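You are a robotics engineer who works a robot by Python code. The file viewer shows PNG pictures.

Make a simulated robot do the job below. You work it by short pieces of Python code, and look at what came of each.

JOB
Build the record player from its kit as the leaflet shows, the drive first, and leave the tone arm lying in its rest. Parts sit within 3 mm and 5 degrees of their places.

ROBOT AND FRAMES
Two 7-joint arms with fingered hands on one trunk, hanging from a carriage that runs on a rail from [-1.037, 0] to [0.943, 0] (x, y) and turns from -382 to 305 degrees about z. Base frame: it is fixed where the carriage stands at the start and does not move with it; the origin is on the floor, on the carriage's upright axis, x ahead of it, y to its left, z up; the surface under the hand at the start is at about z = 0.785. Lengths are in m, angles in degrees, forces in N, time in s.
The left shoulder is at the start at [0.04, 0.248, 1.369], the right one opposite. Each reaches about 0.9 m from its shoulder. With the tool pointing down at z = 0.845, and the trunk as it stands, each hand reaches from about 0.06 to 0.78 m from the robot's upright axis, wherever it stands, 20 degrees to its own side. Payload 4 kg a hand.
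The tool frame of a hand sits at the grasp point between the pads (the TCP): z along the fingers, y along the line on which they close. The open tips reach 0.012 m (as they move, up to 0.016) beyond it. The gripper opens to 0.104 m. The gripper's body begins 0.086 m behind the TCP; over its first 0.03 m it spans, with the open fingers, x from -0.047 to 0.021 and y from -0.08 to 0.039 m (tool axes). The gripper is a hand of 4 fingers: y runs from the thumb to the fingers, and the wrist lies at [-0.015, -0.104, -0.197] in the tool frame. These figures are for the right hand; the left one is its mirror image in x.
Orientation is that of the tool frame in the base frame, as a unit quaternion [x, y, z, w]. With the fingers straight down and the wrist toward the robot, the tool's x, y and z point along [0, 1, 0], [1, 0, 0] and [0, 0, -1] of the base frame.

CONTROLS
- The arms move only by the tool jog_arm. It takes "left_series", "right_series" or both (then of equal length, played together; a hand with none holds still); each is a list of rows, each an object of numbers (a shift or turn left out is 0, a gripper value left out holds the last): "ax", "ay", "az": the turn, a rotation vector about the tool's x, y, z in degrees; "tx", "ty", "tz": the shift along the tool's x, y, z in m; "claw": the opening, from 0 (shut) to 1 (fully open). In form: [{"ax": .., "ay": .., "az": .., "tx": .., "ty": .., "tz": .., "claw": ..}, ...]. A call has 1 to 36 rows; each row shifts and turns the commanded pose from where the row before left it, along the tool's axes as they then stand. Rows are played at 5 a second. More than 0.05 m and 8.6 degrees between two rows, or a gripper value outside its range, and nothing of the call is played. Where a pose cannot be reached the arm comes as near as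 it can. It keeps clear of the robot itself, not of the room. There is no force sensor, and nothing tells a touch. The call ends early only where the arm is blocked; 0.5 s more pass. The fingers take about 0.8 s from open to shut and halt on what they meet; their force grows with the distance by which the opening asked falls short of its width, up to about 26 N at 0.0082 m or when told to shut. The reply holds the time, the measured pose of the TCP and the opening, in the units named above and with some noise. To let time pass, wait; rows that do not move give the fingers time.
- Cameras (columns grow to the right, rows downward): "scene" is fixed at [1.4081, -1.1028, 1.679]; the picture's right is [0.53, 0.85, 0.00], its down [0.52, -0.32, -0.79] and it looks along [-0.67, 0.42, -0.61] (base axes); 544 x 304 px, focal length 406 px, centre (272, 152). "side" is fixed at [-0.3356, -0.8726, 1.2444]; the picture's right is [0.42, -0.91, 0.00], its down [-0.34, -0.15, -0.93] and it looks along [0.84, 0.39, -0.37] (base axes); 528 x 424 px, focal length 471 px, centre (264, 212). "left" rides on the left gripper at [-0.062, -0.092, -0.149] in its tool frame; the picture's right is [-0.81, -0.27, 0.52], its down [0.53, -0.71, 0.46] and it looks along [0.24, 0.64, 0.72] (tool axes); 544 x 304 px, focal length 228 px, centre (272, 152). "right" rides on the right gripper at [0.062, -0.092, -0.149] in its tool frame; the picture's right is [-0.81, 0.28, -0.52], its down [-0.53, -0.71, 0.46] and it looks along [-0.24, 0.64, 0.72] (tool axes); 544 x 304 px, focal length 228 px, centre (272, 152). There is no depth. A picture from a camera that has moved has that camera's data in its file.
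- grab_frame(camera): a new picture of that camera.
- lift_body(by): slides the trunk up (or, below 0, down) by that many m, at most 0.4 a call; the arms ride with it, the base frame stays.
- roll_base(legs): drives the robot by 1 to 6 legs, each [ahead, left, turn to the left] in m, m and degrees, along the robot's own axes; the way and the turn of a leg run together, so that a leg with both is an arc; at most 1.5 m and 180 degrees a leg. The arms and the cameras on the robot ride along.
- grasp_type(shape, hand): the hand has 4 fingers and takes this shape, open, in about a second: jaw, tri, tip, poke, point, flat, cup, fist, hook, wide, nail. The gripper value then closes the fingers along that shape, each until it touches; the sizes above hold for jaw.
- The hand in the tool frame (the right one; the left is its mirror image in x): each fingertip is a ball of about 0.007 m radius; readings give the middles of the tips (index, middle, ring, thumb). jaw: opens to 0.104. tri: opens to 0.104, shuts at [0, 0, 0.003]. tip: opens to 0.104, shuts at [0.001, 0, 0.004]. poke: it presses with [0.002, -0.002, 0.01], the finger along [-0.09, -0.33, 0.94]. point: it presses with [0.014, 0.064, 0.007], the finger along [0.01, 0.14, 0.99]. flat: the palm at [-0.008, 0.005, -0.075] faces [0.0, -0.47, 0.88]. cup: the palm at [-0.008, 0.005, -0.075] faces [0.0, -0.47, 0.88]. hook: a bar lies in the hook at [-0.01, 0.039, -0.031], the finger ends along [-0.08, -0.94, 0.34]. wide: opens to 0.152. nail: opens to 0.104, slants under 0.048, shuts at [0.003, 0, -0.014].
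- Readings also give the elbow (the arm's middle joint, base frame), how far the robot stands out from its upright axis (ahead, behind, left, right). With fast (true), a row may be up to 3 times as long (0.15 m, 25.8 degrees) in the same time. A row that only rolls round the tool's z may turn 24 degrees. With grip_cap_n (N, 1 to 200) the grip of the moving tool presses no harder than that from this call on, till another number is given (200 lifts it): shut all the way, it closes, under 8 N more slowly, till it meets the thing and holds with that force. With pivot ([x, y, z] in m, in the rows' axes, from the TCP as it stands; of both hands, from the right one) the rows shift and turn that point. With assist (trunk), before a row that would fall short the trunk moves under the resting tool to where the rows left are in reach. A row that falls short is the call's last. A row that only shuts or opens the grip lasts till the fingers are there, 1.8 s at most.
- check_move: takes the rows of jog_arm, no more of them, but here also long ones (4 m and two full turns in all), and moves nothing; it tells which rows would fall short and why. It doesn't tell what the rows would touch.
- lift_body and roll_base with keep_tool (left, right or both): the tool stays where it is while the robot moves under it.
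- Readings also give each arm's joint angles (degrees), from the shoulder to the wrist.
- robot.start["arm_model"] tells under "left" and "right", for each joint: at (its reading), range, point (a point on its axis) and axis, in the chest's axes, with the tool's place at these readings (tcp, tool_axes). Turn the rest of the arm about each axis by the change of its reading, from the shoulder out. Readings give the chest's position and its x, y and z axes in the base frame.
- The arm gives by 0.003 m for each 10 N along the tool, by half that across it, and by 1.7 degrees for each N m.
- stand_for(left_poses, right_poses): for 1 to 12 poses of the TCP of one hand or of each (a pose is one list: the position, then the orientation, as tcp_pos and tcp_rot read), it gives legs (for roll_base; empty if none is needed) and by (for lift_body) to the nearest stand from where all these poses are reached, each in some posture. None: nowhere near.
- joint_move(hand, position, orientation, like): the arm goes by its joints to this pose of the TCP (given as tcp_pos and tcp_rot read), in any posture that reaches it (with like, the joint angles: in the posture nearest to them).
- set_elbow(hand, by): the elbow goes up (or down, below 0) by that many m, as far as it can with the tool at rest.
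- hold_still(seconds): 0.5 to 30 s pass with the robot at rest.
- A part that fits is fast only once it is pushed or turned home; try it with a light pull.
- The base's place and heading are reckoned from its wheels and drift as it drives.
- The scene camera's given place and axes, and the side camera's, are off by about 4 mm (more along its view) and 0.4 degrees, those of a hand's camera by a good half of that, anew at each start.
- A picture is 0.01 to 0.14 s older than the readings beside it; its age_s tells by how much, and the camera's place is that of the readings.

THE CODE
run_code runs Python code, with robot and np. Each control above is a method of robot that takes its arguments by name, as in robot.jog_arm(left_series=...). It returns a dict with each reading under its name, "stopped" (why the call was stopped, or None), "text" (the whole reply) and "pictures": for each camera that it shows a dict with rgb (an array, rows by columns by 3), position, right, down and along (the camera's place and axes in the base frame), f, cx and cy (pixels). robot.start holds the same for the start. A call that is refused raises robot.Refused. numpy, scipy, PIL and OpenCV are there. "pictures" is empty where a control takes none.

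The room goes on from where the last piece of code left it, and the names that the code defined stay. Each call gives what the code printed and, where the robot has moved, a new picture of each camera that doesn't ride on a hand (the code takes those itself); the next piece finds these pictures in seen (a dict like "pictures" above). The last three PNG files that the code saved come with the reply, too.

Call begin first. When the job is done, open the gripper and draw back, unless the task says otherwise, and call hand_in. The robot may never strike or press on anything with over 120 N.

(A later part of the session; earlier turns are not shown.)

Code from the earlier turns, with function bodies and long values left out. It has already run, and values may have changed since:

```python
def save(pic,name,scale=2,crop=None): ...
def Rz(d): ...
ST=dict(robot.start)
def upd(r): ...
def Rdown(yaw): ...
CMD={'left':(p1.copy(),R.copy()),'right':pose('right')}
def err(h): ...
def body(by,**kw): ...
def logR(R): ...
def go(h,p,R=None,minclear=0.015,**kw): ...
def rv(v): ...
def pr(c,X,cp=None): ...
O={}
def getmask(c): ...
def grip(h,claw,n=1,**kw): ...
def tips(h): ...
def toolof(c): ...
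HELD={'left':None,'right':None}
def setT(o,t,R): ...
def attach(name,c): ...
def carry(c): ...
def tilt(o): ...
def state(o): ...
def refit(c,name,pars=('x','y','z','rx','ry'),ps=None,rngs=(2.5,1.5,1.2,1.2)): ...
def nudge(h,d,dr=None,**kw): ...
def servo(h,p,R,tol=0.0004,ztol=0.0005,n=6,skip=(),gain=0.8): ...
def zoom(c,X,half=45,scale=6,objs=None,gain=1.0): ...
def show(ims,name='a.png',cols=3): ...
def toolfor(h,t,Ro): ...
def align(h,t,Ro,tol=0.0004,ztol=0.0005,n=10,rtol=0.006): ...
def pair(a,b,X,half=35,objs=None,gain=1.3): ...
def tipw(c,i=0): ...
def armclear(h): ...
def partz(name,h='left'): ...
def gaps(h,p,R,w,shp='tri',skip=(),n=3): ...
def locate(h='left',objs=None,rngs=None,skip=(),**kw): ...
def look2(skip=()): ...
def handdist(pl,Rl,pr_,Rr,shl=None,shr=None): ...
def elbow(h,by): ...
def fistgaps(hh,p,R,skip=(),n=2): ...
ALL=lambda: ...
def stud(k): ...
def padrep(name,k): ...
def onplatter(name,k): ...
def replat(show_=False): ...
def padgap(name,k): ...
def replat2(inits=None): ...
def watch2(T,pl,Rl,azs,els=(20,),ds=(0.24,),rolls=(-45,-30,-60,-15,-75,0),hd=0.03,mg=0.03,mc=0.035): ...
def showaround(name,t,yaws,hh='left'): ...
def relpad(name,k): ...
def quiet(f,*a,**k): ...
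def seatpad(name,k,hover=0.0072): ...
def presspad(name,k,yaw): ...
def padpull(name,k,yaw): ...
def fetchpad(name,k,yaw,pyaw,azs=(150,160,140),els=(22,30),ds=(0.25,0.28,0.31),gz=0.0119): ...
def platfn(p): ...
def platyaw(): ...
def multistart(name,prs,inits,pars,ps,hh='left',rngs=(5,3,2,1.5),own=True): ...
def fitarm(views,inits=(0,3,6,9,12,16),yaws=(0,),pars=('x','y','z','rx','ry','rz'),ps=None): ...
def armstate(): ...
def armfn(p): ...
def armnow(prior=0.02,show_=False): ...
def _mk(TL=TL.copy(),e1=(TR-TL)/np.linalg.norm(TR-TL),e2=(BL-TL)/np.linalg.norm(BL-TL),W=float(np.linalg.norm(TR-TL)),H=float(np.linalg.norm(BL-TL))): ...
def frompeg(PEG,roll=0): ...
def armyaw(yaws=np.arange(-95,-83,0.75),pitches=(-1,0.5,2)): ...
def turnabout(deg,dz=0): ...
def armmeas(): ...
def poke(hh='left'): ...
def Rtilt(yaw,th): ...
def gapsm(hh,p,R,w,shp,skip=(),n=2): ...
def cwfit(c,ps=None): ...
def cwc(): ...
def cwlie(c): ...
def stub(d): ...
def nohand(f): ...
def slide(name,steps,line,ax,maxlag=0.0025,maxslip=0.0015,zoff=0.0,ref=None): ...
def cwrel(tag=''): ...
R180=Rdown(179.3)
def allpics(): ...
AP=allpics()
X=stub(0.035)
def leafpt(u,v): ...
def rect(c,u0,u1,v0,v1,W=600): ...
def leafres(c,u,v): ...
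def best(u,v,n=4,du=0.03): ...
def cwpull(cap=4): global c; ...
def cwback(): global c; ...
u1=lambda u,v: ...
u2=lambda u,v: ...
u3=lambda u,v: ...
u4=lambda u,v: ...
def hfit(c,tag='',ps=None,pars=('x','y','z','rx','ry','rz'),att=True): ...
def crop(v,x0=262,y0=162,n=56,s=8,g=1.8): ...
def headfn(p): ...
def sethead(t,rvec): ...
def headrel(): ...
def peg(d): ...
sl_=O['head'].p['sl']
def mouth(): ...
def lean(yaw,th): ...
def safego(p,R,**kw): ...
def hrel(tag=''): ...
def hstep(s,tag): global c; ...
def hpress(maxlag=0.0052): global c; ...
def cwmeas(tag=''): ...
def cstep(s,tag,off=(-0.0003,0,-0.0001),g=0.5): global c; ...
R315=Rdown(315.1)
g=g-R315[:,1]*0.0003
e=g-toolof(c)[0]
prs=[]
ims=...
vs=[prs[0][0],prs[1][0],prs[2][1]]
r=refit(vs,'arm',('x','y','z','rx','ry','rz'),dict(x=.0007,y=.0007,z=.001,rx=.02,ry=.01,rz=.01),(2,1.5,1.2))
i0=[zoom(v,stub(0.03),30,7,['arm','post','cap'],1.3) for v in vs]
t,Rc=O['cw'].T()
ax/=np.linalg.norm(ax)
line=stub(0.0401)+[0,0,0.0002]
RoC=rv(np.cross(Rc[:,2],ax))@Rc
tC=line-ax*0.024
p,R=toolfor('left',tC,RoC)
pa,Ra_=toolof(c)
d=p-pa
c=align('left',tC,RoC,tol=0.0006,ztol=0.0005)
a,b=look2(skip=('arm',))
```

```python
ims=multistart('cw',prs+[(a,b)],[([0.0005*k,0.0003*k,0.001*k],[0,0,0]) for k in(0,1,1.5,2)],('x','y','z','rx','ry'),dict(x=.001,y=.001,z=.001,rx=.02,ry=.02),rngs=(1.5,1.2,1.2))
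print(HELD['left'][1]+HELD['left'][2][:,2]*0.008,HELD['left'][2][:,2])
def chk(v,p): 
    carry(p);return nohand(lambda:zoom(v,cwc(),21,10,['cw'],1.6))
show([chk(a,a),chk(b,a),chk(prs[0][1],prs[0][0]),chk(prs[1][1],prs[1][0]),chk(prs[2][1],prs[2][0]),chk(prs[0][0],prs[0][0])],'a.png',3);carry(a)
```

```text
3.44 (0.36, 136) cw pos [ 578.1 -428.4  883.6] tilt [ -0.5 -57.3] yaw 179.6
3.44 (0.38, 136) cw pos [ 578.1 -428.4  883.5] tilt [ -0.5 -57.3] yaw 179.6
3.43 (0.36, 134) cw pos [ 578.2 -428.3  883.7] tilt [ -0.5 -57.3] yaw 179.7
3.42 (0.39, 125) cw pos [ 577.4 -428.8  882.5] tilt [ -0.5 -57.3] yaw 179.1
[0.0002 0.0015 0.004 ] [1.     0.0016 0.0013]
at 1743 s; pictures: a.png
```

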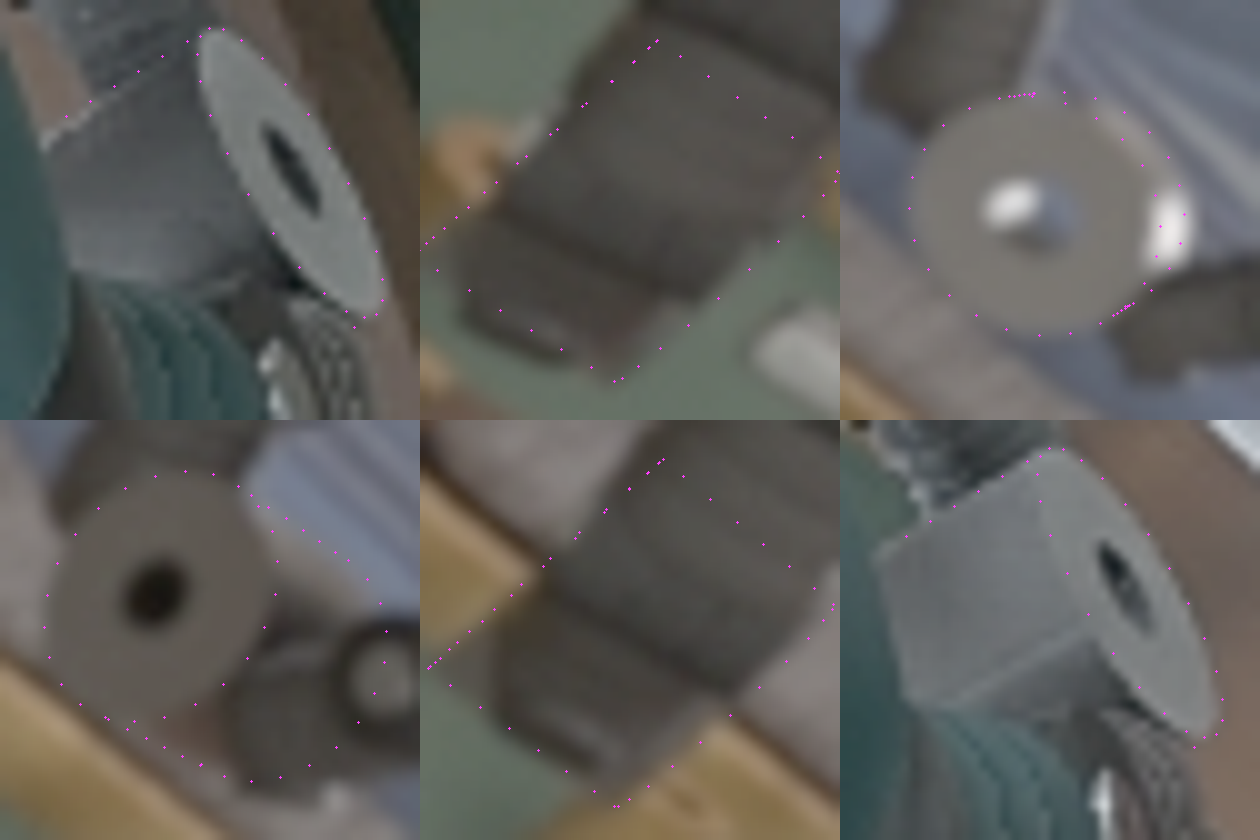

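```python
c=locate('left',skip=('arm',));t,Rc=O['cw'].T();RoC=rv(np.cross(Rc[:,2],ax))@Rc
c=align('left',line-ax*0.0235,RoC,tol=0.0005,ztol=0.0004)
c=slide('cw',[0.002]*6,line,ax,zoff=0.0,maxlag=0.002,maxslip=0.0012)
a,b=look2(skip=('arm',));show(pair(a,b,stub(0.04),32,['cw','arm']),'a.png',2)
```

```text
align 1 err [ 0.23 -0.09 -0.07] [-0.04 -0.07  0.04]
  cmd 2.0 lag 0.2 along -21.8 off [ 0.4 -0.4] slip [-0.2 -0.  -0.2] rot [ 0.2 -0.   0. ] (0.18, 27) tipx [-0.2 -0.1]
  cmd 4.0 lag 1.1 along -20.7 off [-0.2 -0.3] slip [-0.2 -0.  -0.2] rot [ 0.1 -0.   0. ] (0.17, 27) tipx [-0.2 -0.1]
  cmd 6.0 lag 1.0 along -18.6 off [ 0.9 -0.7] slip [-0.1  0.  -0.2] rot [-0.8  0.  -0. ] (0.12, 28) tipx [-0.2 -0.1]
  cmd 8.0 lag 0.7 along -16.2 off [-0.3 -0.6] slip [-0.1 -0.  -0.2] rot [-0.8  0.1 -0. ] (0.13, 28) tipx [-0.2 -0.1]
  cmd 10.0 lag 0.5 along -14.1 off [-0.6 -0.2] slip [-0.2  0.  -0.2] rot [-0.5  0.  -0. ] (0.17, 25) tipx [-0.2 -0.1]
  cmd 12.0 lag 0.5 along -12.1 off [ 0. -0.] slip [-0.1  0.  -0.2] rot [0.1 0.  0. ] (0.18, 27) tipx [-0.2 -0.1]
at 1746 s; pictures: scene, side, a.png
```

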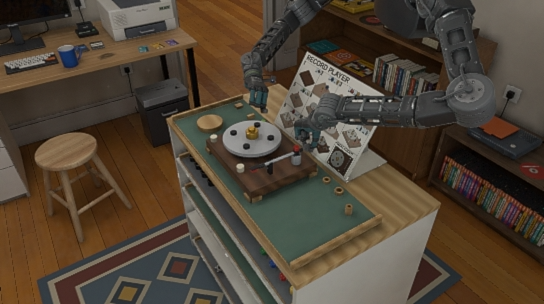

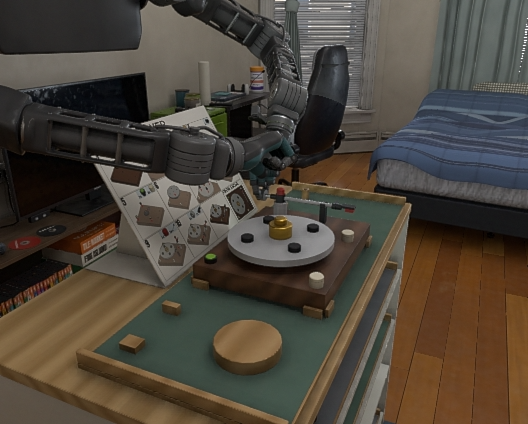

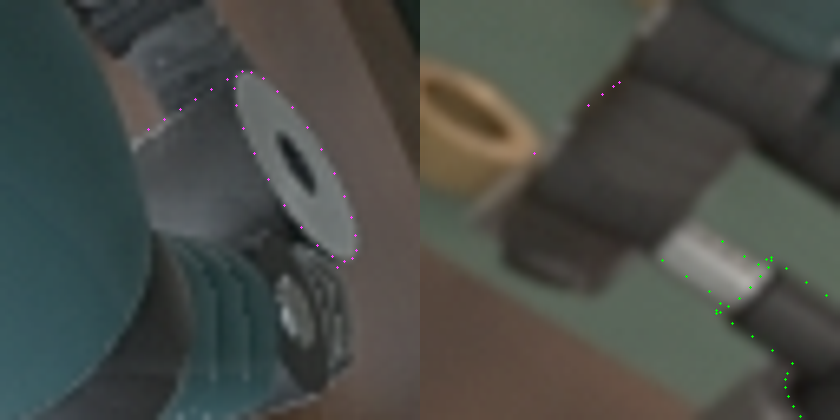

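```python
c=slide('cw',[0.002]*6,line,ax,zoff=0.0,maxlag=0.002,maxslip=0.0012)
grip('left',0,grip_cap_n=22);c=cwrel('cap22');cstep(0.0007,'in')
p00=toolof(c)[0].copy();tot=0;e00=err('left')[0]
for i in range(9):
    cstep(0.0015,'push');tot+=0.0015;lag=tot-(toolof(c)[0]-p00)@ax;print('   lag %.1f'%(lag*1000),err('left')[0]-e00,'tilt',np.round(np.degrees(np.cross(ax,O['cw'].T()[1][:,2])),1))
    if lag>0.0062 or tips('left')[[0,3],0].min()<-0.006: break
upd(robot.hold_still(seconds=1));b=locate('right');i0=[zoom(c,X,28,8,[],1.4),zoom(b,X,28,8,[],1.4)]
cstep(-lag/2,'ease');cstep(-lag/2,'ease');cstep(-0.0015,'ease');print(err('left')[0]-e00)
show(i0,'a.png',2)
```

```text
cmd 2.0 lag -0.7 along -9.4 off [-0.2  0.1] slip [-0.1  0.  -0.2] rot [0.1 0.  0. ] (0.19, 27) tipx [-0.2 -0.1]
  cmd 4.0 lag -0.9 along -7.2 off [-0.3  0.6] slip [-0.1  0.  -0.2] rot [0. 0. 0.] (0.2, 27) tipx [-0.2 -0.1]
  cmd 6.0 lag -2.0 along -4.1 off [0.4 0.7] slip [-0.1  0.  -0.2] rot [0.1 0.  0. ] (0.21, 27) tipx [-0.2 -0.1]
  cmd 8.0 lag -1.4 along -2.7 off [0.6 0.4] slip [-0.2  0.  -0.2] rot [ 0.1 -0.   0. ] (0.2, 27) tipx [-0.2 -0.1]
  cmd 10.0 lag -0.3 along -1.8 off [-0.3 -0. ] slip [-0.1  0.  -0.2] rot [0.1 0.  0. ] (0.21, 27) tipx [-0.2 -0.1]
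  cmd 12.0 lag -0.7 along 0.6 off [-0.5 -0.3] slip [-0.4 -0.  -0.1] rot [ 0.1 -0.   0. ] (0.24, 24) tipx [-0.2 -0.1]
cap22 cw along 0.1 tcp along 8.7 off [ 0.2 -0.3] (0.39, 24) tipx [-2.2 -0.9] w 0.0196
in cw along 0.2 tcp along 9.3 off [ 0.3 -0.4] (0.35, 24) tipx [-4.  -1.2] w 0.0202
push cw along 0.7 tcp along 10.3 off [ 0.1 -0.7] (0.35, 25) tipx [-2.2 -2.1] w 0.0198
   lag 0.5 [-0.3  1.5 -1.4] tilt [ 1. -0.  0.]
push cw along 0.7 tcp along 11.2 off [-1.4 -0.2] (0.31, 27) tipx [-2.2 -3.2] w 0.0197
   lag 1.1 [-0.2  1.8 -0.8] tilt [ 0.2 -0.  -0. ]
push cw along 0.9 tcp along 11.7 off [-1.6 -0.5] (0.34, 27) tipx [-2.2 -3.2] w 0.0197
   lag 2.1 [-0.7  2.9 -1.1] tilt [ 0.4 -0.  -0.1]
push cw along 0.9 tcp along 12.1 off [-1.5 -0.6] (0.31, 29) tipx [-2.2 -4. ] w 0.0199
   lag 3.2 [-1.1  4.  -2.2] tilt [ 0.4 -0.  -0.1]
push cw along 1.0 tcp along 12.7 off [-1.3 -0.8] (0.3, 28) tipx [-2.2 -4. ] w 0.0199
   lag 4.1 [-2.1  4.6 -1.3] tilt [ 0.3 -0.  -0.2]
push cw along 1.0 tcp along 12.9 off [-1.2 -0.7] (0.28, 27) tipx [-2.2 -4. ] w 0.0199
   lag 5.4 [-2.3  5.8 -1.6] tilt [ 0.3 -0.  -0.2]
push cw along 0.9 tcp along 13.3 off [-1.  -0.5] (0.28, 30) tipx [-3.5 -4. ] w 0.0199
   lag 6.6 [-2.   7.3 -1.8] tilt [ 0.4 -0.  -0.3]
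ease cw along 1.0 tcp along 12.2 off [-0.2 -0.4] (0.2, 29) tipx [-2.9 -2.9] w 0.0197
ease cw along 0.9 tcp along 11.3 off [-0.1 -0.2] (0.4, 26) tipx [-2.9 -2.9] w 0.0192
ease cw along 0.7 tcp along 10.5 off [ 0.1 -0.2] (0.35, 23) tipx [-2.9 -1.9] w 0.0194
[-1.3  1.9 -2.3]
at 1756 s; pictures: scene, side, a.png
```

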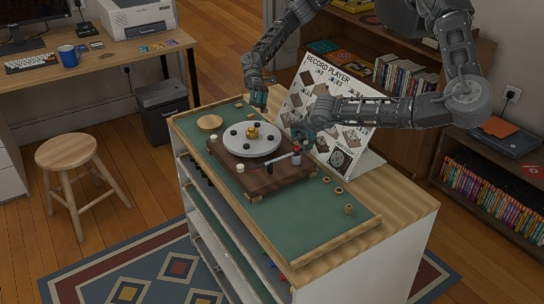

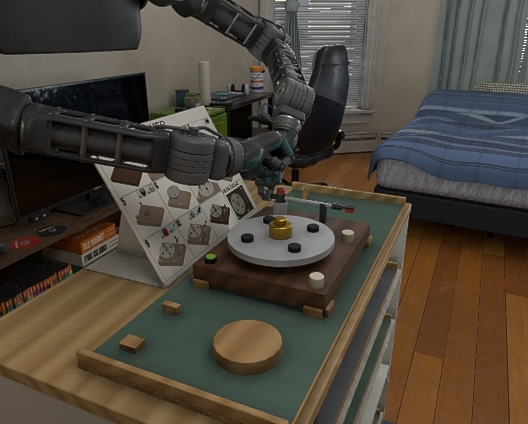

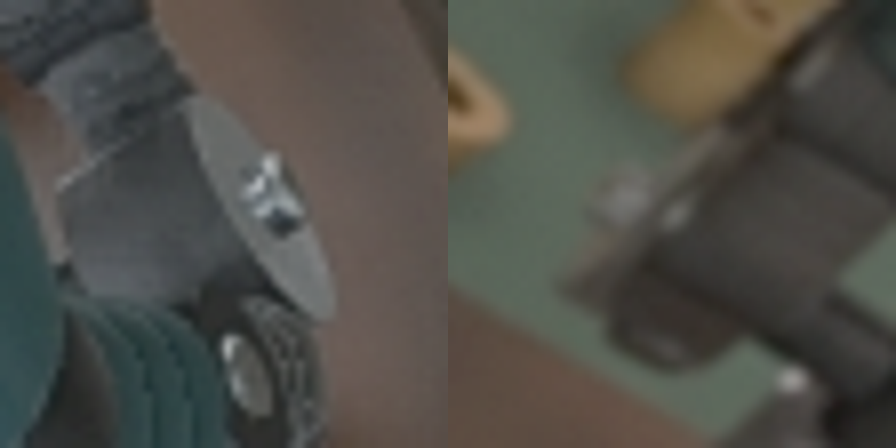

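```python
def lightpull():
    global c
    grip('left',0.034/0.104,grip_cap_n=200);HELD['left']=None;c=cwrel('open')
    g=cwc()+[-0.0003,0,0.0022];c=servo('left',g,R180,tol=0.0007,ztol=0.0006,skip=('arm',))
    grip('left',0,grip_cap_n=2.5);upd(robot.hold_still(seconds=0.5));c=cwrel('cap2.5');attach('cw',c);e0=err('left')[0];z0=toolof(c)[0].copy();a0=(O['cw'].T()[0]-line)@ax
    ims=[[zoom(c,stub(0.04),20,8,[],1.3),zoom(locate('right'),stub(0.035),20,8,[],1.3)]];tot=0
    for i in range(5):
        e=z0-toolof(c)[0];e-=ax*(e@ax)
        nudge('left',-ax*0.001+np.clip(e*0.4,-0.0005,0.0005),check=False);tot+=0.001;c=cwrel('pull');lag=tot+(toolof(c)[0]-z0)@ax;print('    lag %.1f'%(lag*1000),err('left')[0]-e0)
        ims.append([zoom(c,stub(0.04),20,8,[],1.3),zoom(locate('right'),stub(0.035),20,8,[],1.3)])
        if (O['cw'].T()[0]-line)@ax<a0-0.003 or lag>0.002: break
    ims=ims[:1]+ims[-3:] if len(ims)>4 else ims
    show([i[0] for i in ims]+[i[1] for i in ims],'a.png',len(ims))
lightpull()
```

```text
open cw along 0.5 tcp along 11.1 off [ 0.6 -0.1] (0.21, 41) tipx [-1.3 -1.7] w 0.0349
servo 1 err [ 0.38 -0.25  0.52] [ 0.13  0.04 -0.31]
cap2.5 cw along 0.1 tcp along 8.8 off [ 0.7 -0.4] (0.27, 29) tipx [ 0.  -0.4] w 0.0152
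pull cw along 0.1 tcp along 8.3 off [ 0.8 -0.5] (0.36, 29) tipx [ 0.  -0.4] w 0.0148
    lag 0.5 [ 0.1 -0.5 -0.2]
pull cw along -0.1 tcp along 7.8 off [ 0.4 -1. ] (0.31, 28) tipx [ 0.  -0.4] w 0.0149
    lag 1.0 [-0.3 -1.1 -0.6]
pull cw along -0.3 tcp along 6.8 off [ 0.5 -0.6] (0.31, 29) tipx [ 0.  -0.4] w 0.0158
    lag 1.0 [-1.4 -0.2  0. ]
pull cw along -0.2 tcp along 5.9 off [ 0.6 -0.3] (0.34, 23) tipx [ 0.  -0.4] w 0.0169
    lag 1.1 [ 0.5 -0.5  0.5]
pull cw along 0.1 tcp along 5.0 off [ 0.7 -0.7] (0.37, 19) tipx [ 0.  -0.4] w 0.0169
    lag 1.2 [ 0.1 -0.4  0.3]
at 1763 s; pictures: scene, side, a.png
```

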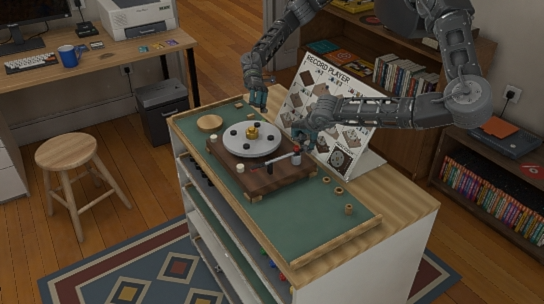

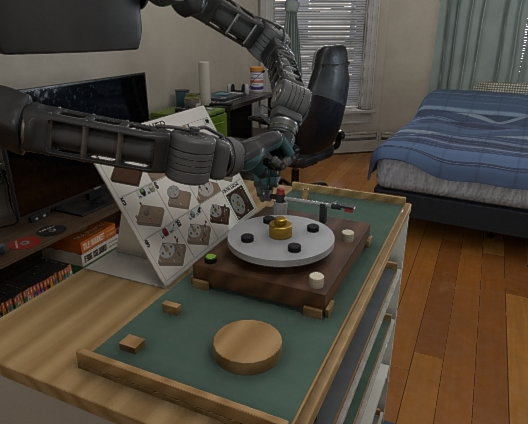

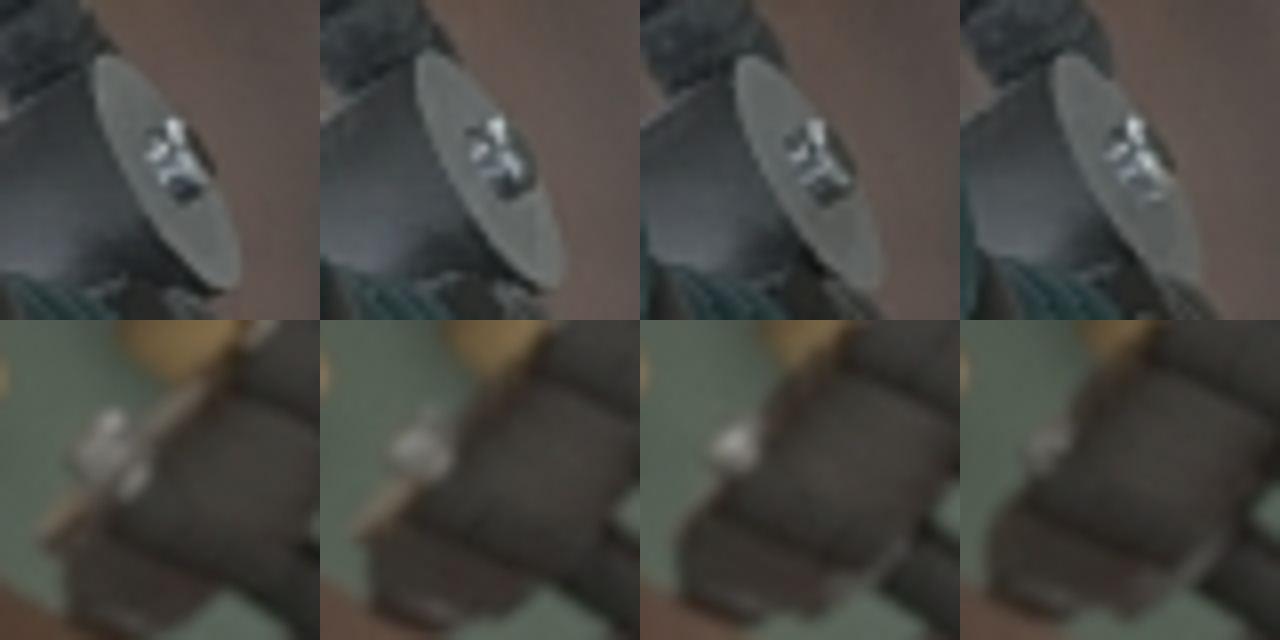

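```python
grip('left',0.034/0.104,grip_cap_n=200);HELD['left']=None;c=cwrel('open')
g=cwc()+[-0.0003,0,0.0015]+ax*0.001;c=servo('left',g,R180,tol=0.0007,ztol=0.0006,skip=('arm',))
grip('left',0,grip_cap_n=4.5);upd(robot.hold_still(seconds=0.5));c=cwrel('cap4.5');attach('cw',c);e0=err('left')[0];z0=toolof(c)[0].copy();a0=(O['cw'].T()[0]-line)@ax;print([np.round((tipw(c,i)-cwc())*1000,1) for i in(0,3)])
ims=[[zoom(c,stub(0.04),20,8,[],1.3),zoom(locate('right'),stub(0.035),20,8,[],1.3)]];tot=0
for i in range(5):
    e=z0-toolof(c)[0];e-=ax*(e@ax)
    nudge('left',-ax*0.001+np.clip(e*0.4,-0.0005,0.0005),check=False);tot+=0.001;c=cwrel('pull');lag=tot+(toolof(c)[0]-z0)@ax;print('    lag %.1f'%(lag*1000),err('left')[0]-e0)
    ims.append([zoom(c,stub(0.04),20,8,[],1.3),zoom(locate('right'),stub(0.035),20,8,[],1.3)])
    if (O['cw'].T()[0]-line)@ax<a0-0.003 or lag>0.0018: break
ims=ims[:1]+ims[-3:] if len(ims)>4 else ims
show([i[0] for i in ims]+[i[1] for i in ims],'a.png',len(ims))
```

```text
open cw along -0.2 tcp along 2.4 off [ 0.2 -0.4] (0.34, 25) tipx [-0.3  0.1] w 0.0334
servo 4 err [0.3  0.47 0.26] [ 0.21 -0.28 -0.1 ]
cap4.5 cw along -0.3 tcp along 8.8 off [-0.  -0.4] (0.36, 28) tipx [ 0.  -0.7] w 0.0173
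[array([-15.9,  -0.9,  -2.9]), array([17.9, -0.6, -1.8])]
pull cw along -0.2 tcp along 8.6 off [ 0.1 -0.5] (0.36, 28) tipx [ 0.  -0.7] w 0.0173
    lag 0.8 [ 0.3 -0.7  0.1]
pull cw along -0.2 tcp along 8.5 off [ 0.1 -0.7] (0.29, 30) tipx [-0.5 -0.7] w 0.0171
    lag 1.6 [ 0. -2.  0.]
pull cw along -0.0 tcp along 8.3 off [-0.1 -0.9] (0.33, 30) tipx [-0.5  0.7] w 0.0171
    lag 2.5 [ 0.1 -2.7  0.1]
at 1771 s; pictures: scene, side, a.png
```

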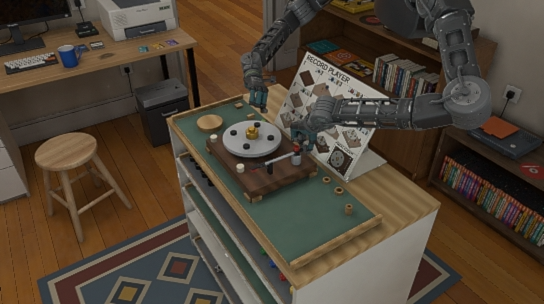

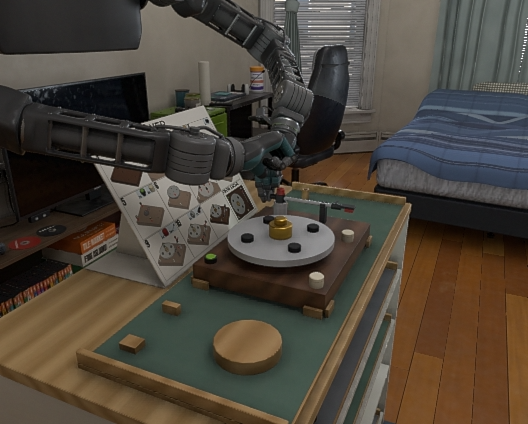

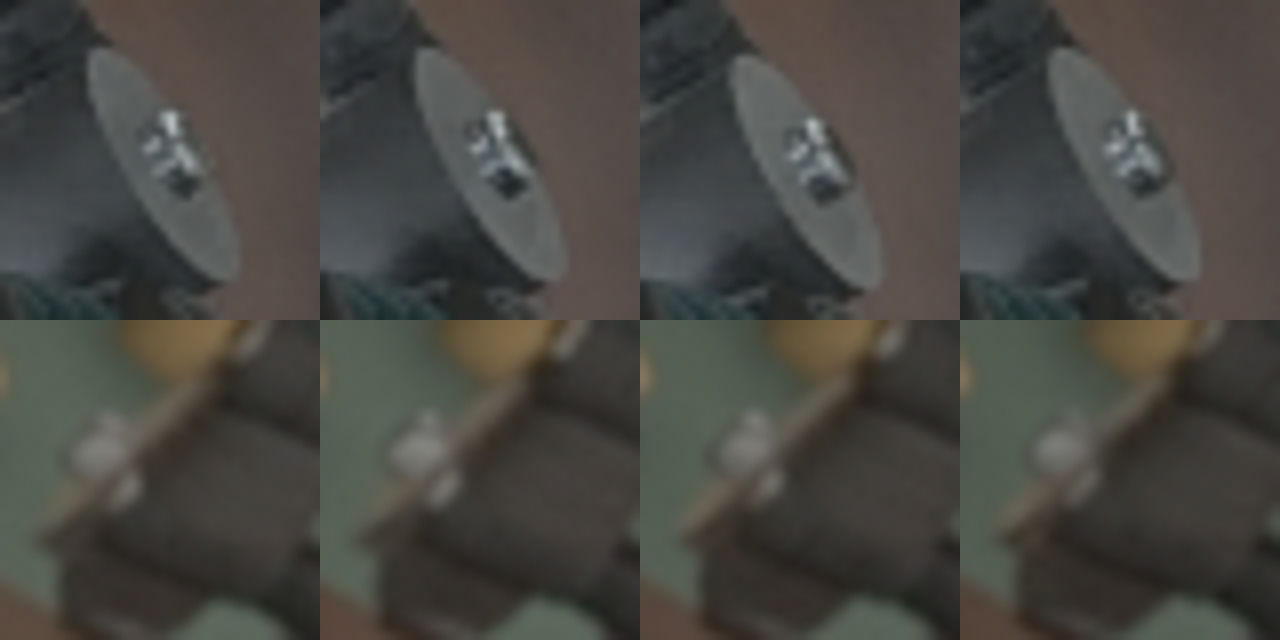

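```python
nudge('left',ax*0.0025,check=False);grip('left',0.036/0.104,grip_cap_n=200);HELD['left']=None;c=cwrel('open')
nudge('left',[0,0,0.038],step=0.008,check=False);a,b=cwmeas('final')
for k in('sub','platter','weight','idler','pulley','motor','bearing','post','cap','rest','lamp','knobA','knobB'):
    print(k,np.round(O[k].T()[0]*1000,1),tilt(k),{q:round(v*1000,1) for q,v in O[k].p.items() if q not in('x','y','z','rx','ry','rz')})
def bestpanel(u0,u1,v0,v1):
    r=sorted([(min(leafres(c_,u,v) for u in(u0+0.015,u1-0.03) for v in(v0+0.03,v1-0.04)),nm,c_) for nm,c_ in AP],key=lambda x:-x[0])
    for x in r[:60]:
        m=getmask(x[2]);P=np.array([leafpt(u,v) for u in np.linspace(u0,u1,5) for v in np.linspace(v0,v1,5)]);uv=pr(x[2],P).astype(int)
        if m is None or m[np.clip(uv[:,1],0,m.shape[0]-1),np.clip(uv[:,0],0,m.shape[1]-1)].sum()<2: print(round(x[0],1),x[1],end='; ');return rect(x[2],u0,u1,v0,v1,480)
    return rect(r[0][2],u0,u1,v0,v1,480)
P_=[bestpanel(0.015+0.242*i,0.015+0.242*i+0.25,0.08+0.3*j,0.08+0.3*j+0.32) for j in range(3) for i in range(4)]
H_=min(p.shape[0] for p in P_);P_=[p[:H_] for p in P_]
show(P_[:6],'a.png',3);show(P_[6:],'b.png',3)
```

```text
open cw along -0.2 tcp along 9.2 off [-1.  -0.6] (0.32, 32) tipx [-0.5  0. ] w 0.0371
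final (0.32, 61) cw-line [-0.6  0.1 -0.5] cw-arm [ 0.3 -0.1  0.1] tilt [-0.2  0.   0. ] (0.48, 102) hub [ 576.6 -492.7  872.6] pitch(front down) -0.1 roll 0.1 yaw -89.6
sub [ 414.2 -563.2  860.2] [0. 0.] {'r0': np.float64(3.6), 'h0': np.float64(37.0), 'r': np.float64(34.8), 'h': np.float64(8.8), 'r2': np.float64(3.4), 'h2': np.float64(30.3)}
platter [ 412.9 -563.   872. ] [-0.2  0.4] {'r': np.float64(99.9), 't': np.float64(12.0), 'R': np.float64(65.9), 'pr': np.float64(3.0), 'ph': 4.5}
weight [ 412.9 -563.   872. ] [-0.2  0.4] {'r': np.float64(21.5), 'h': np.float64(23.1), 'r2': np.float64(12.0), 'h2': np.float64(34.3), 'b0': -0.3}
idler [ 413.9 -510.4  848. ] [ 0.2 -0.1] {'r': np.float64(16.5), 'h': 9.2, 'ri': np.float64(6.1)}
pulley [ 414.2 -486.   847.4] [0. 0.] {'r': np.float64(6.6), 'h': np.float64(10.5), 'b0': np.float64(0.1)}
motor [ 414.3 -486.1  817.8] [-1.2 -0.9] {'a': 15.6, 'h': 29.0, 'b': 0.5, 'b0': 0.6, 'r': np.float64(1.6), 'h2': 29.3}
bearing [ 413.7 -563.1  819.4] [0. 0.] {'r': np.float64(7.5), 'h': 20.2, 'r2': np.float64(12.0), 'h2': 30.0, 'ri': np.float64(4.0)}
post [ 577.1 -493.3  818.1] [-0.1  0.1] {'r0': np.float64(7.8), 'h0': np.float64(21.2), 'r': np.float64(15.1), 'h': 54.5, 'r2': np.float64(2.7), 'h2': np.float64(80.0), 'b0': np.float64(1.9)}
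cap [ 577.4 -493.3  890.7] [0. 0.] {'r': np.float64(8.8), 'h': np.float64(11.5), 'b0': np.float64(0.3)}
rest [ 576.7 -593.5  825. ] [-0.2  0.2] {'c': 4.6, 'a': np.float64(8.6), 'b': np.float64(5.4), 'g': np.float64(5.6), 'h0': np.float64(13.8), 'h': 53.1, 'h2': np.float64(60.3)}
lamp [ 321.9 -463.2  828.1] [0. 0.] {'r': np.float64(7.6), 'h0': np.float64(11.3), 'r2': np.float64(11.5), 'h': 19.8, 'r3': 9.2, 'h3': np.float64(21.1)}
knobA [ 513.5 -665.   840.1] [ 0. -0.] {'r': np.float64(12.0), 'h': np.float64(17.2), 'b0': np.float64(0.3)}
knobB [ 322.  -665.4  839.3] [-0.  0.] {'r': np.float64(11.9), 'h': np.float64(17.2), 'b0': np.float64(-0.0)}
1.8 SV[4]; 1.4 s; 1.2 s; 1.3 sc; 1.7 s; 1.4 s; 2.9 SV[4]; 1.2 sc; 5.2 SV[933]; 3.3 SV[1358]; 5.1 SV[1219]; 4.9 SV[31];
at 1774 s; pictures: scene, side, a.png, b.png
```

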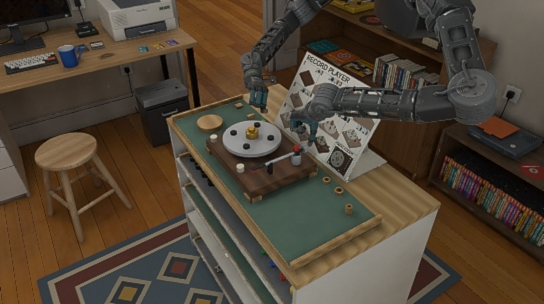

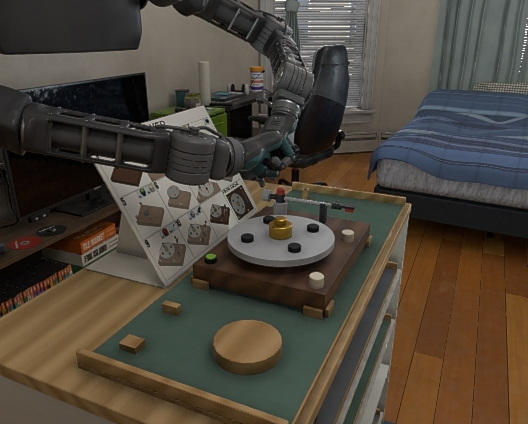

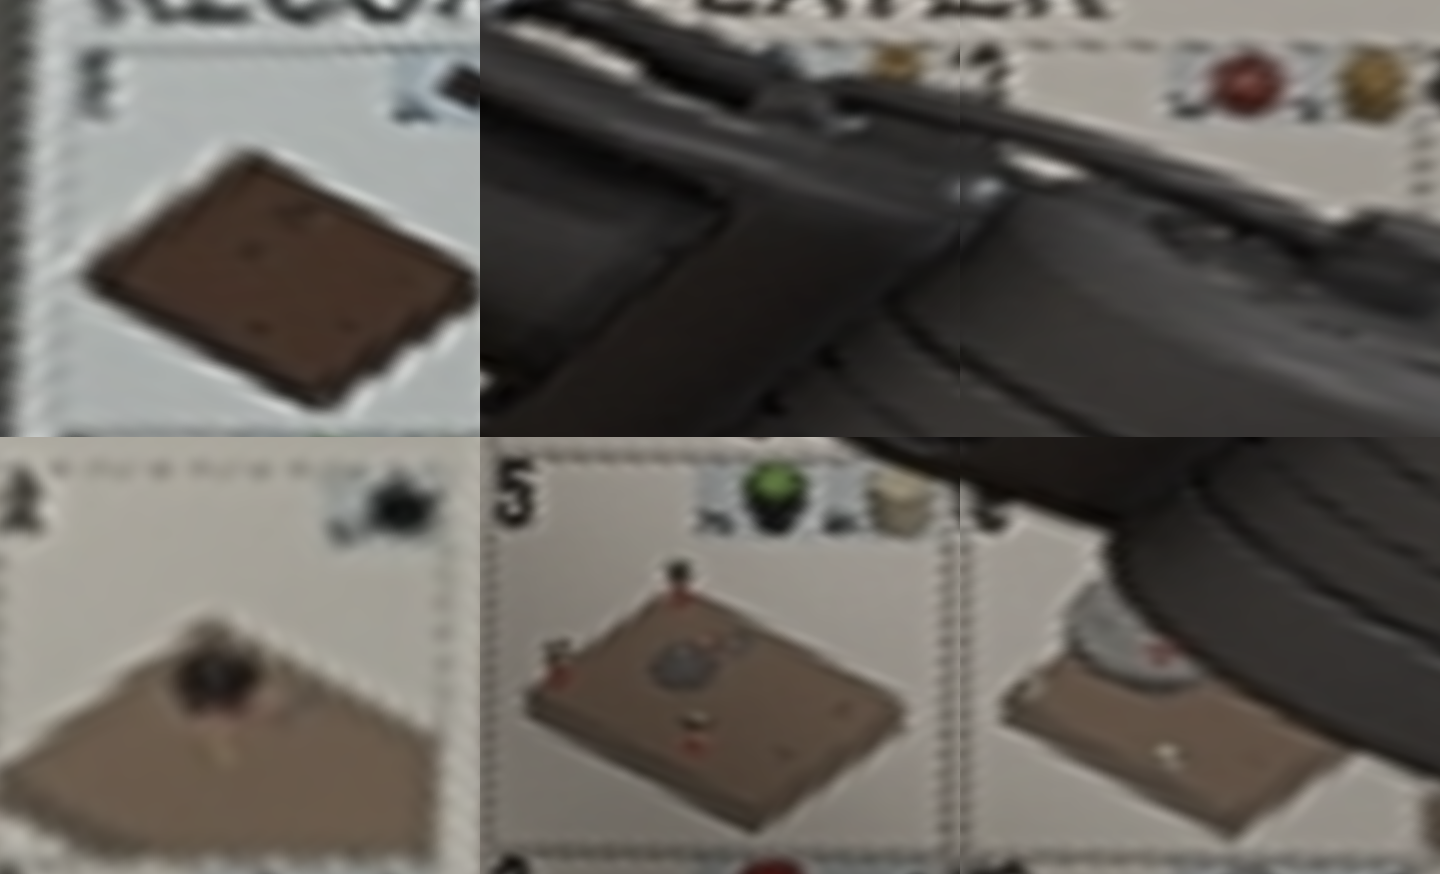

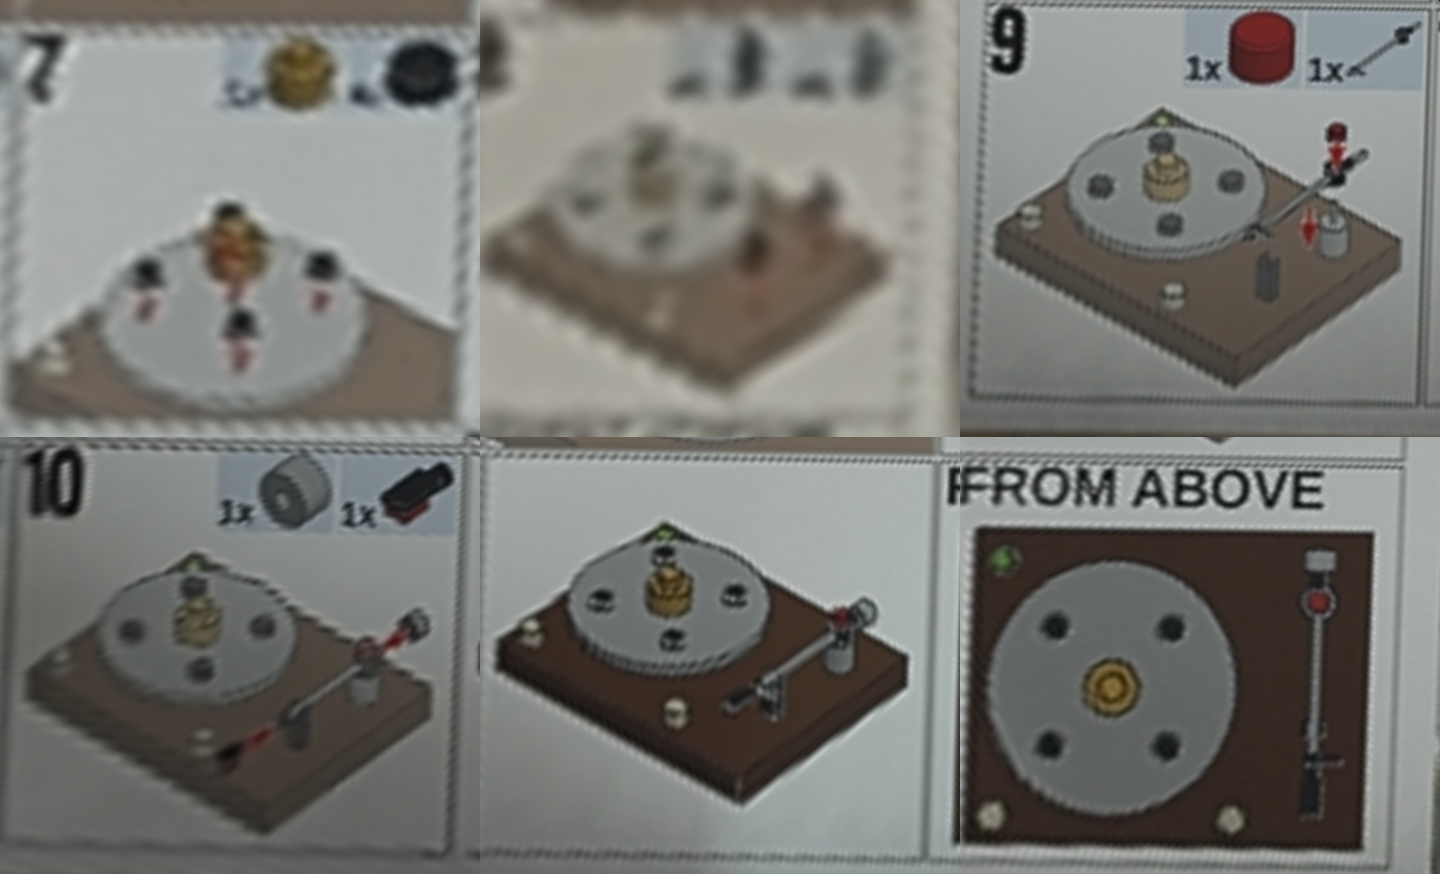

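```python
AP=allpics()
r=sorted([(min(leafres(c_,0.60,0.52),leafres(c_,0.62,0.58),leafres(c_,0.66,0.44)),nm,c_) for nm,c_ in AP if c_['h']=='left'],key=lambda x:-x[0]);print([(round(x[0],1),x[1]) for x in r[:40:8]])
show([rect(x[2],0.52,0.76,0.38,0.68,700) for x in r[:32:8]],'a.png',2)
```

```text
[(np.float64(8.4), 'SV[1525]'), (np.float64(7.5), "pts['pinB'][5][0]"), (np.float64(7.5), 'res[385][2]'), (np.float64(7.5), 'res[1667][2]'), (np.float64(7.5), 'AP[1628][1]')]
at 1774 s; pictures: a.png
```

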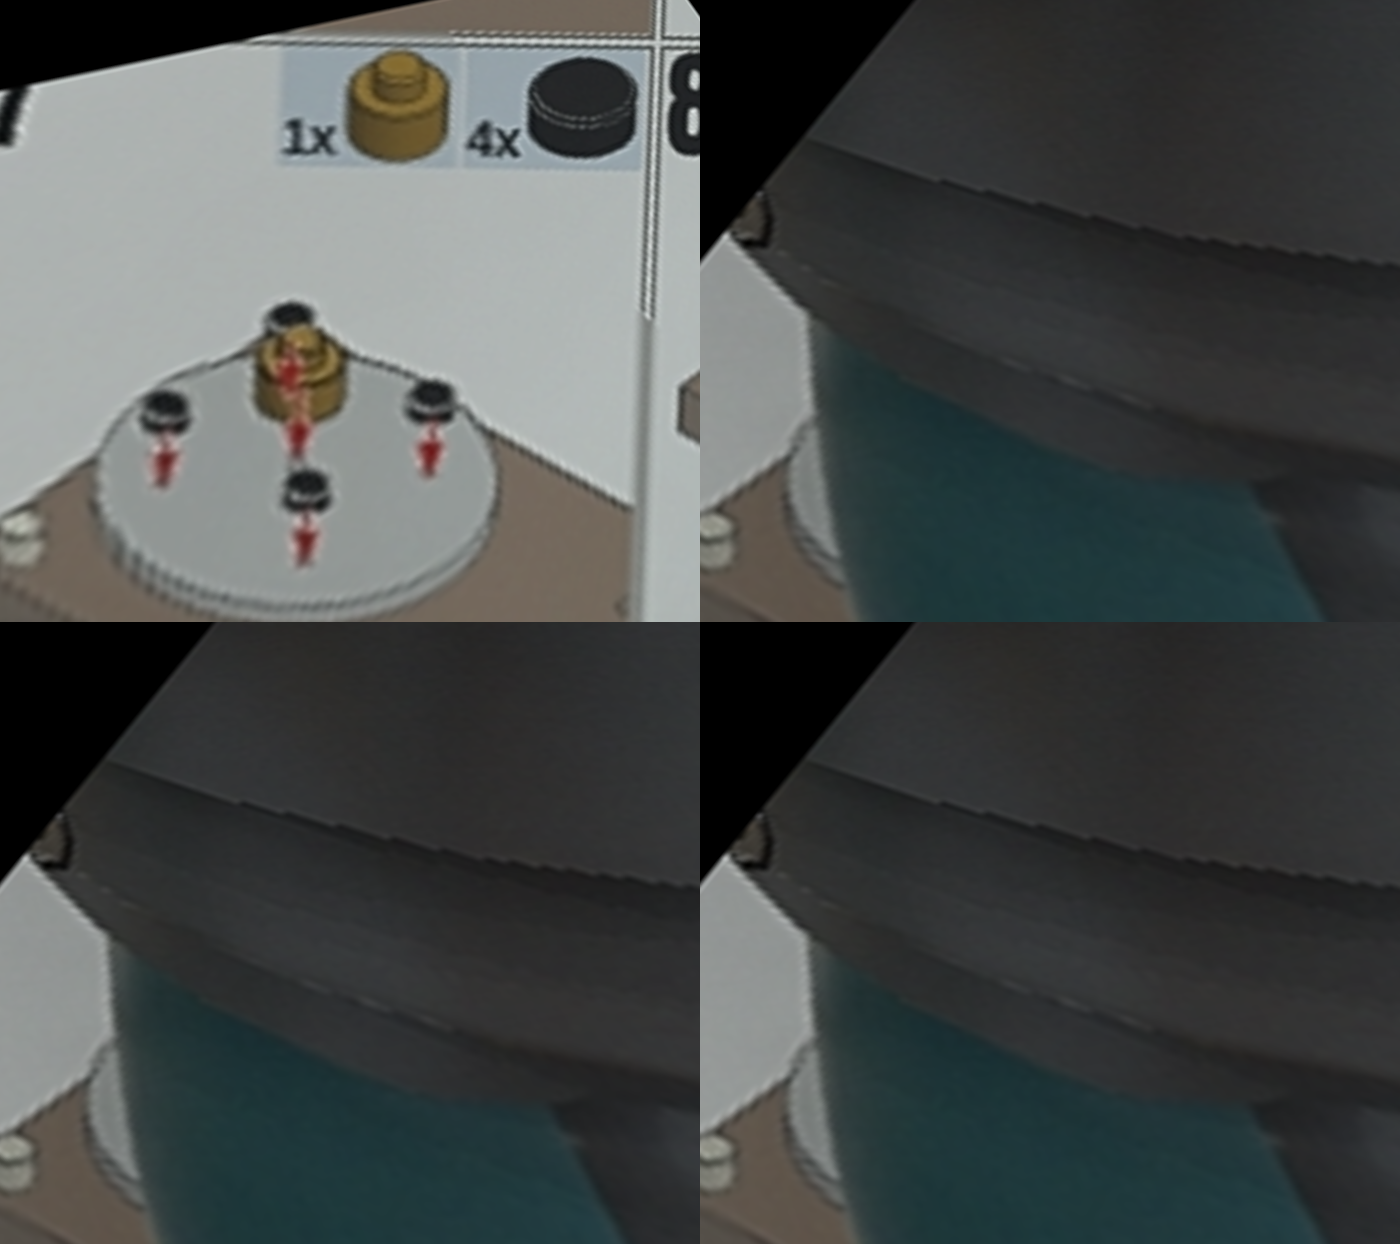

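```python
g=np.array([0.577,-0.4933,0.9015]);print(gaps('left',g,R180,0.030,'tip',n=4),gaps('left',g,R180,0.017,'tip',n=4),handdist(g,R180,*CMD['right']))
```

```text
[('cap', 5.3), ('arm', 5.7), ('post', 11.9), ('cw', 20.7)] [('cap', -1.2), ('arm', 1.2), ('post', 5.5), ('cw', 18.8)] 0.07542768706944336
at 1774 s; pictures: none, as the robot has not moved
```

```python
grip('left',0.030/0.104,grip_cap_n=200);c=locate('left',skip=('arm',));e=g-toolof(c)[0]
nudge('left',[e[0],e[1],0],tol=12);nudge('left',[0,0,e[2]+0.008],step=0.006,tol=12);c=servo('left',g,R180,tol=0.0007,ztol=0.0006,skip=('arm','cap'))
T0=O['cap'].T();grip('left',0,grip_cap_n=4);upd(robot.hold_still(seconds=0.5));z0=partz('cap');print(ST['left_width'])
nudge('left',[0,0,0.0042],step=0.0014,check=False);z1=partz('cap');print('hand rose %.1f cap rose %.1f'%(z1[0]-z0[0],z1[1]-z0[1]),ST['left_width'])
Xc=np.array([0.577,-0.4933,0.875])
show([zoom(z0[2],Xc,45,4,['post','arm'],1.4),zoom(z0[3],Xc,45,4,['post','arm'],1.4),zoom(z1[2],Xc,45,4,['post','arm'],1.4),zoom(z1[3],Xc,45,4,['post','arm'],1.4)],'a.png',2);setT(O['cap'],*T0)
```

```text
servo 3 err [ 0.48 -0.19 -0.24] [-0.17 -0.06 -0.03]
0.0128
hand rose 1.9 cap rose -0.1 0.0119
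at 1781 s; pictures: scene, side, a.png
```

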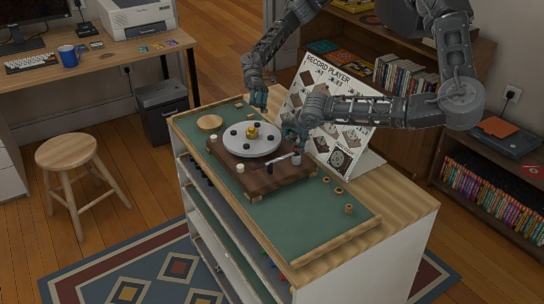

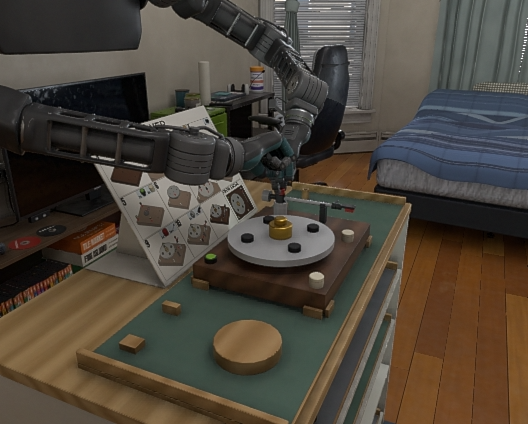

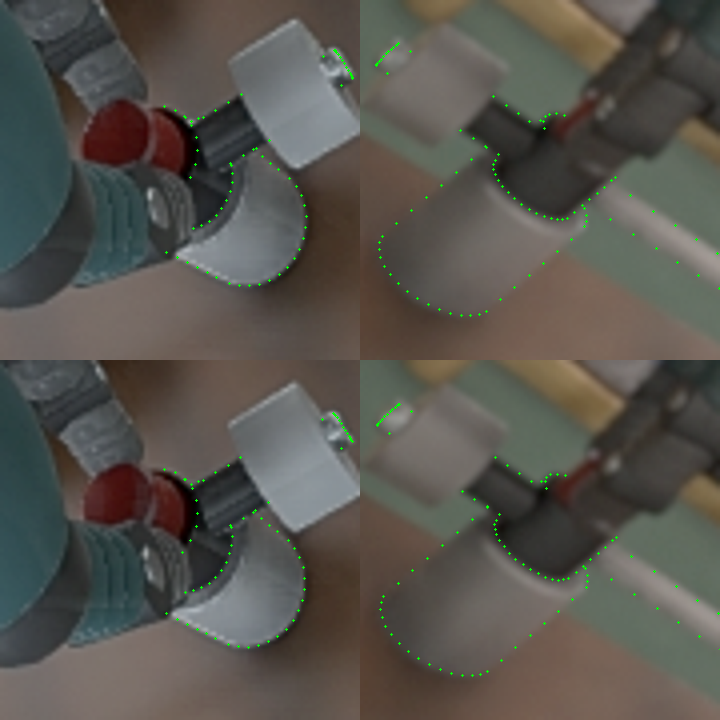

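```python
nudge('left',[0,0,-0.002],check=False);grip('left',0.034/0.104,grip_cap_n=200);nudge('left',[0,0,0.045],step=0.008,check=False)
views=[]
for p,yw in(([0.585,-0.66,0.945],180),([0.64,-0.72,0.94],165)):
    go('left',p,Rdown(yw),step=0.02,quiet=True,tol=12);views.append(look2(skip=('arm','platter')));print(ST['left_joint angles'])
O['hand_left'].on=False;O['hand_right'].on=False
vs=[v for p in views for v in p]
r=refit(vs,'arm',('x','y','z','rx','ry','rz'),dict(x=.0007,y=.0007,z=.0007,rx=.02,ry=.01,rz=.01),(3,2,1.5,1.2));print(r,armstate())
ta,Ra=O['arm'].T();setT(O['head'],peg(0.128+sl_),Ra@Rz(90))
r=refit(vs,'head',('x','y','z','rx','ry','rz'),dict(x=.001,y=.001,z=.001,rx=.04,ry=.06,rz=.03),(3,2,1.5,1.2));t,R=O['head'].T();print('head',r,np.round((t-peg(0.128+sl_))*1000,1),np.round(np.degrees(logR(R)),1))
print('tube at rest',np.round((peg(0.1005)-O['rest'].T()[0])*1000,1),'rest floor',O['rest'].p['h'])
r=refit(vs,'platter',('x','y','z','rx','ry','rz'),dict(x=.001,y=.001,z=.001,rx=.02,ry=.02,rz=.03),(3,2,1.5,1.2));print(r,state('platter'))
print('plinth',state('plinth'),O['plinth'].p)
save(views[0][0],'a.png',2);save(views[1][0],'b.png',2)
show([zoom(v,peg(0.125),50,4,[],1.6) for v in vs],'c.png',2)
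```

```text
[36.6, 47.6, -36.0, 74.0, 88.8, -69.8, -63.4]
[53.5, 37.7, -38.4, 38.7, 89.1, -85.5, -95.5]
(0.44, 289) hub [ 576.7 -493.   872.6] pitch(front down) -0.3 roll 0.2 yaw -89.4
head (0.39, 290) [-0.6 -0.1 -0.8] [0.6 0.7 0. ]
tube at rest [ 1.  0. 57.] rest floor 0.0531
(0.22, 758) platter pos [ 413.1 -562.9  871.9] tilt [-0.3  0.3] yaw -1.1
plinth plinth pos [ 459.  -563.2  839. ] tilt [0.1 0.1] yaw -0.0 {'x': np.float64(0.45901379908134127), 'y': np.float64(-0.5631841918016852), 'z': np.float64(0.8389921218342249), 'rx': np.float64(-0.0009951256354865368), 'ry': np.float64(0.001317434573078471), 'rz': np.float64(-0.0005450448485564215), 'a': np.float64(0.15975418802382124), 'b': np.float64(0.12466807273472563), 'rb': np.float64(0.00831173645583699), 'bx': np.float64(-0.04527457845307039), 'by': np.float64(-0.00011533073023991625), 'rl': np.float64(0.008174400532348686), 'lx': np.float64(-0.13711533604911263), 'ly': np.float64(0.09979637126423911), 'rp': np.float64(0.008172954635263026), 'px': np.float64(0.11770481923358227), 'py': np.float64(0.07005156658919412), 'sx': np.float64(0.11775624324730291), 'sy': np.float64(-0.029991918633433957), 'sh': np.float64(0.005383196128010226), 'mx': np.float64(-0.0452069093002949), 'my': np.float64(0.0766219807593757), 'mh': np.float64(0.016638519755436693), 'kr': np.float64(0.0024723333699807645), 'kh': 0.0112, 'ax': np.float64(-0.1369458338928683), 'ay': np.float64(-0.10193125393532355), 'cx': np.float64(0.05497510716488017), 'cy': np.float64(-0.10195328366279949), 'ix': np.float64(-0.04510192461896569), 'iy': np.float64(0.05215824067662518), 'ir': np.float64(0.004786385255152409), 'ih': np.float64(0.008829916138458469), 'jr': np.float64(0.002102979499797303), 'jh': np.float64(0.019169711372362463)}
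at 1788 s; pictures: scene, side, a.png, b.png, c.png
```

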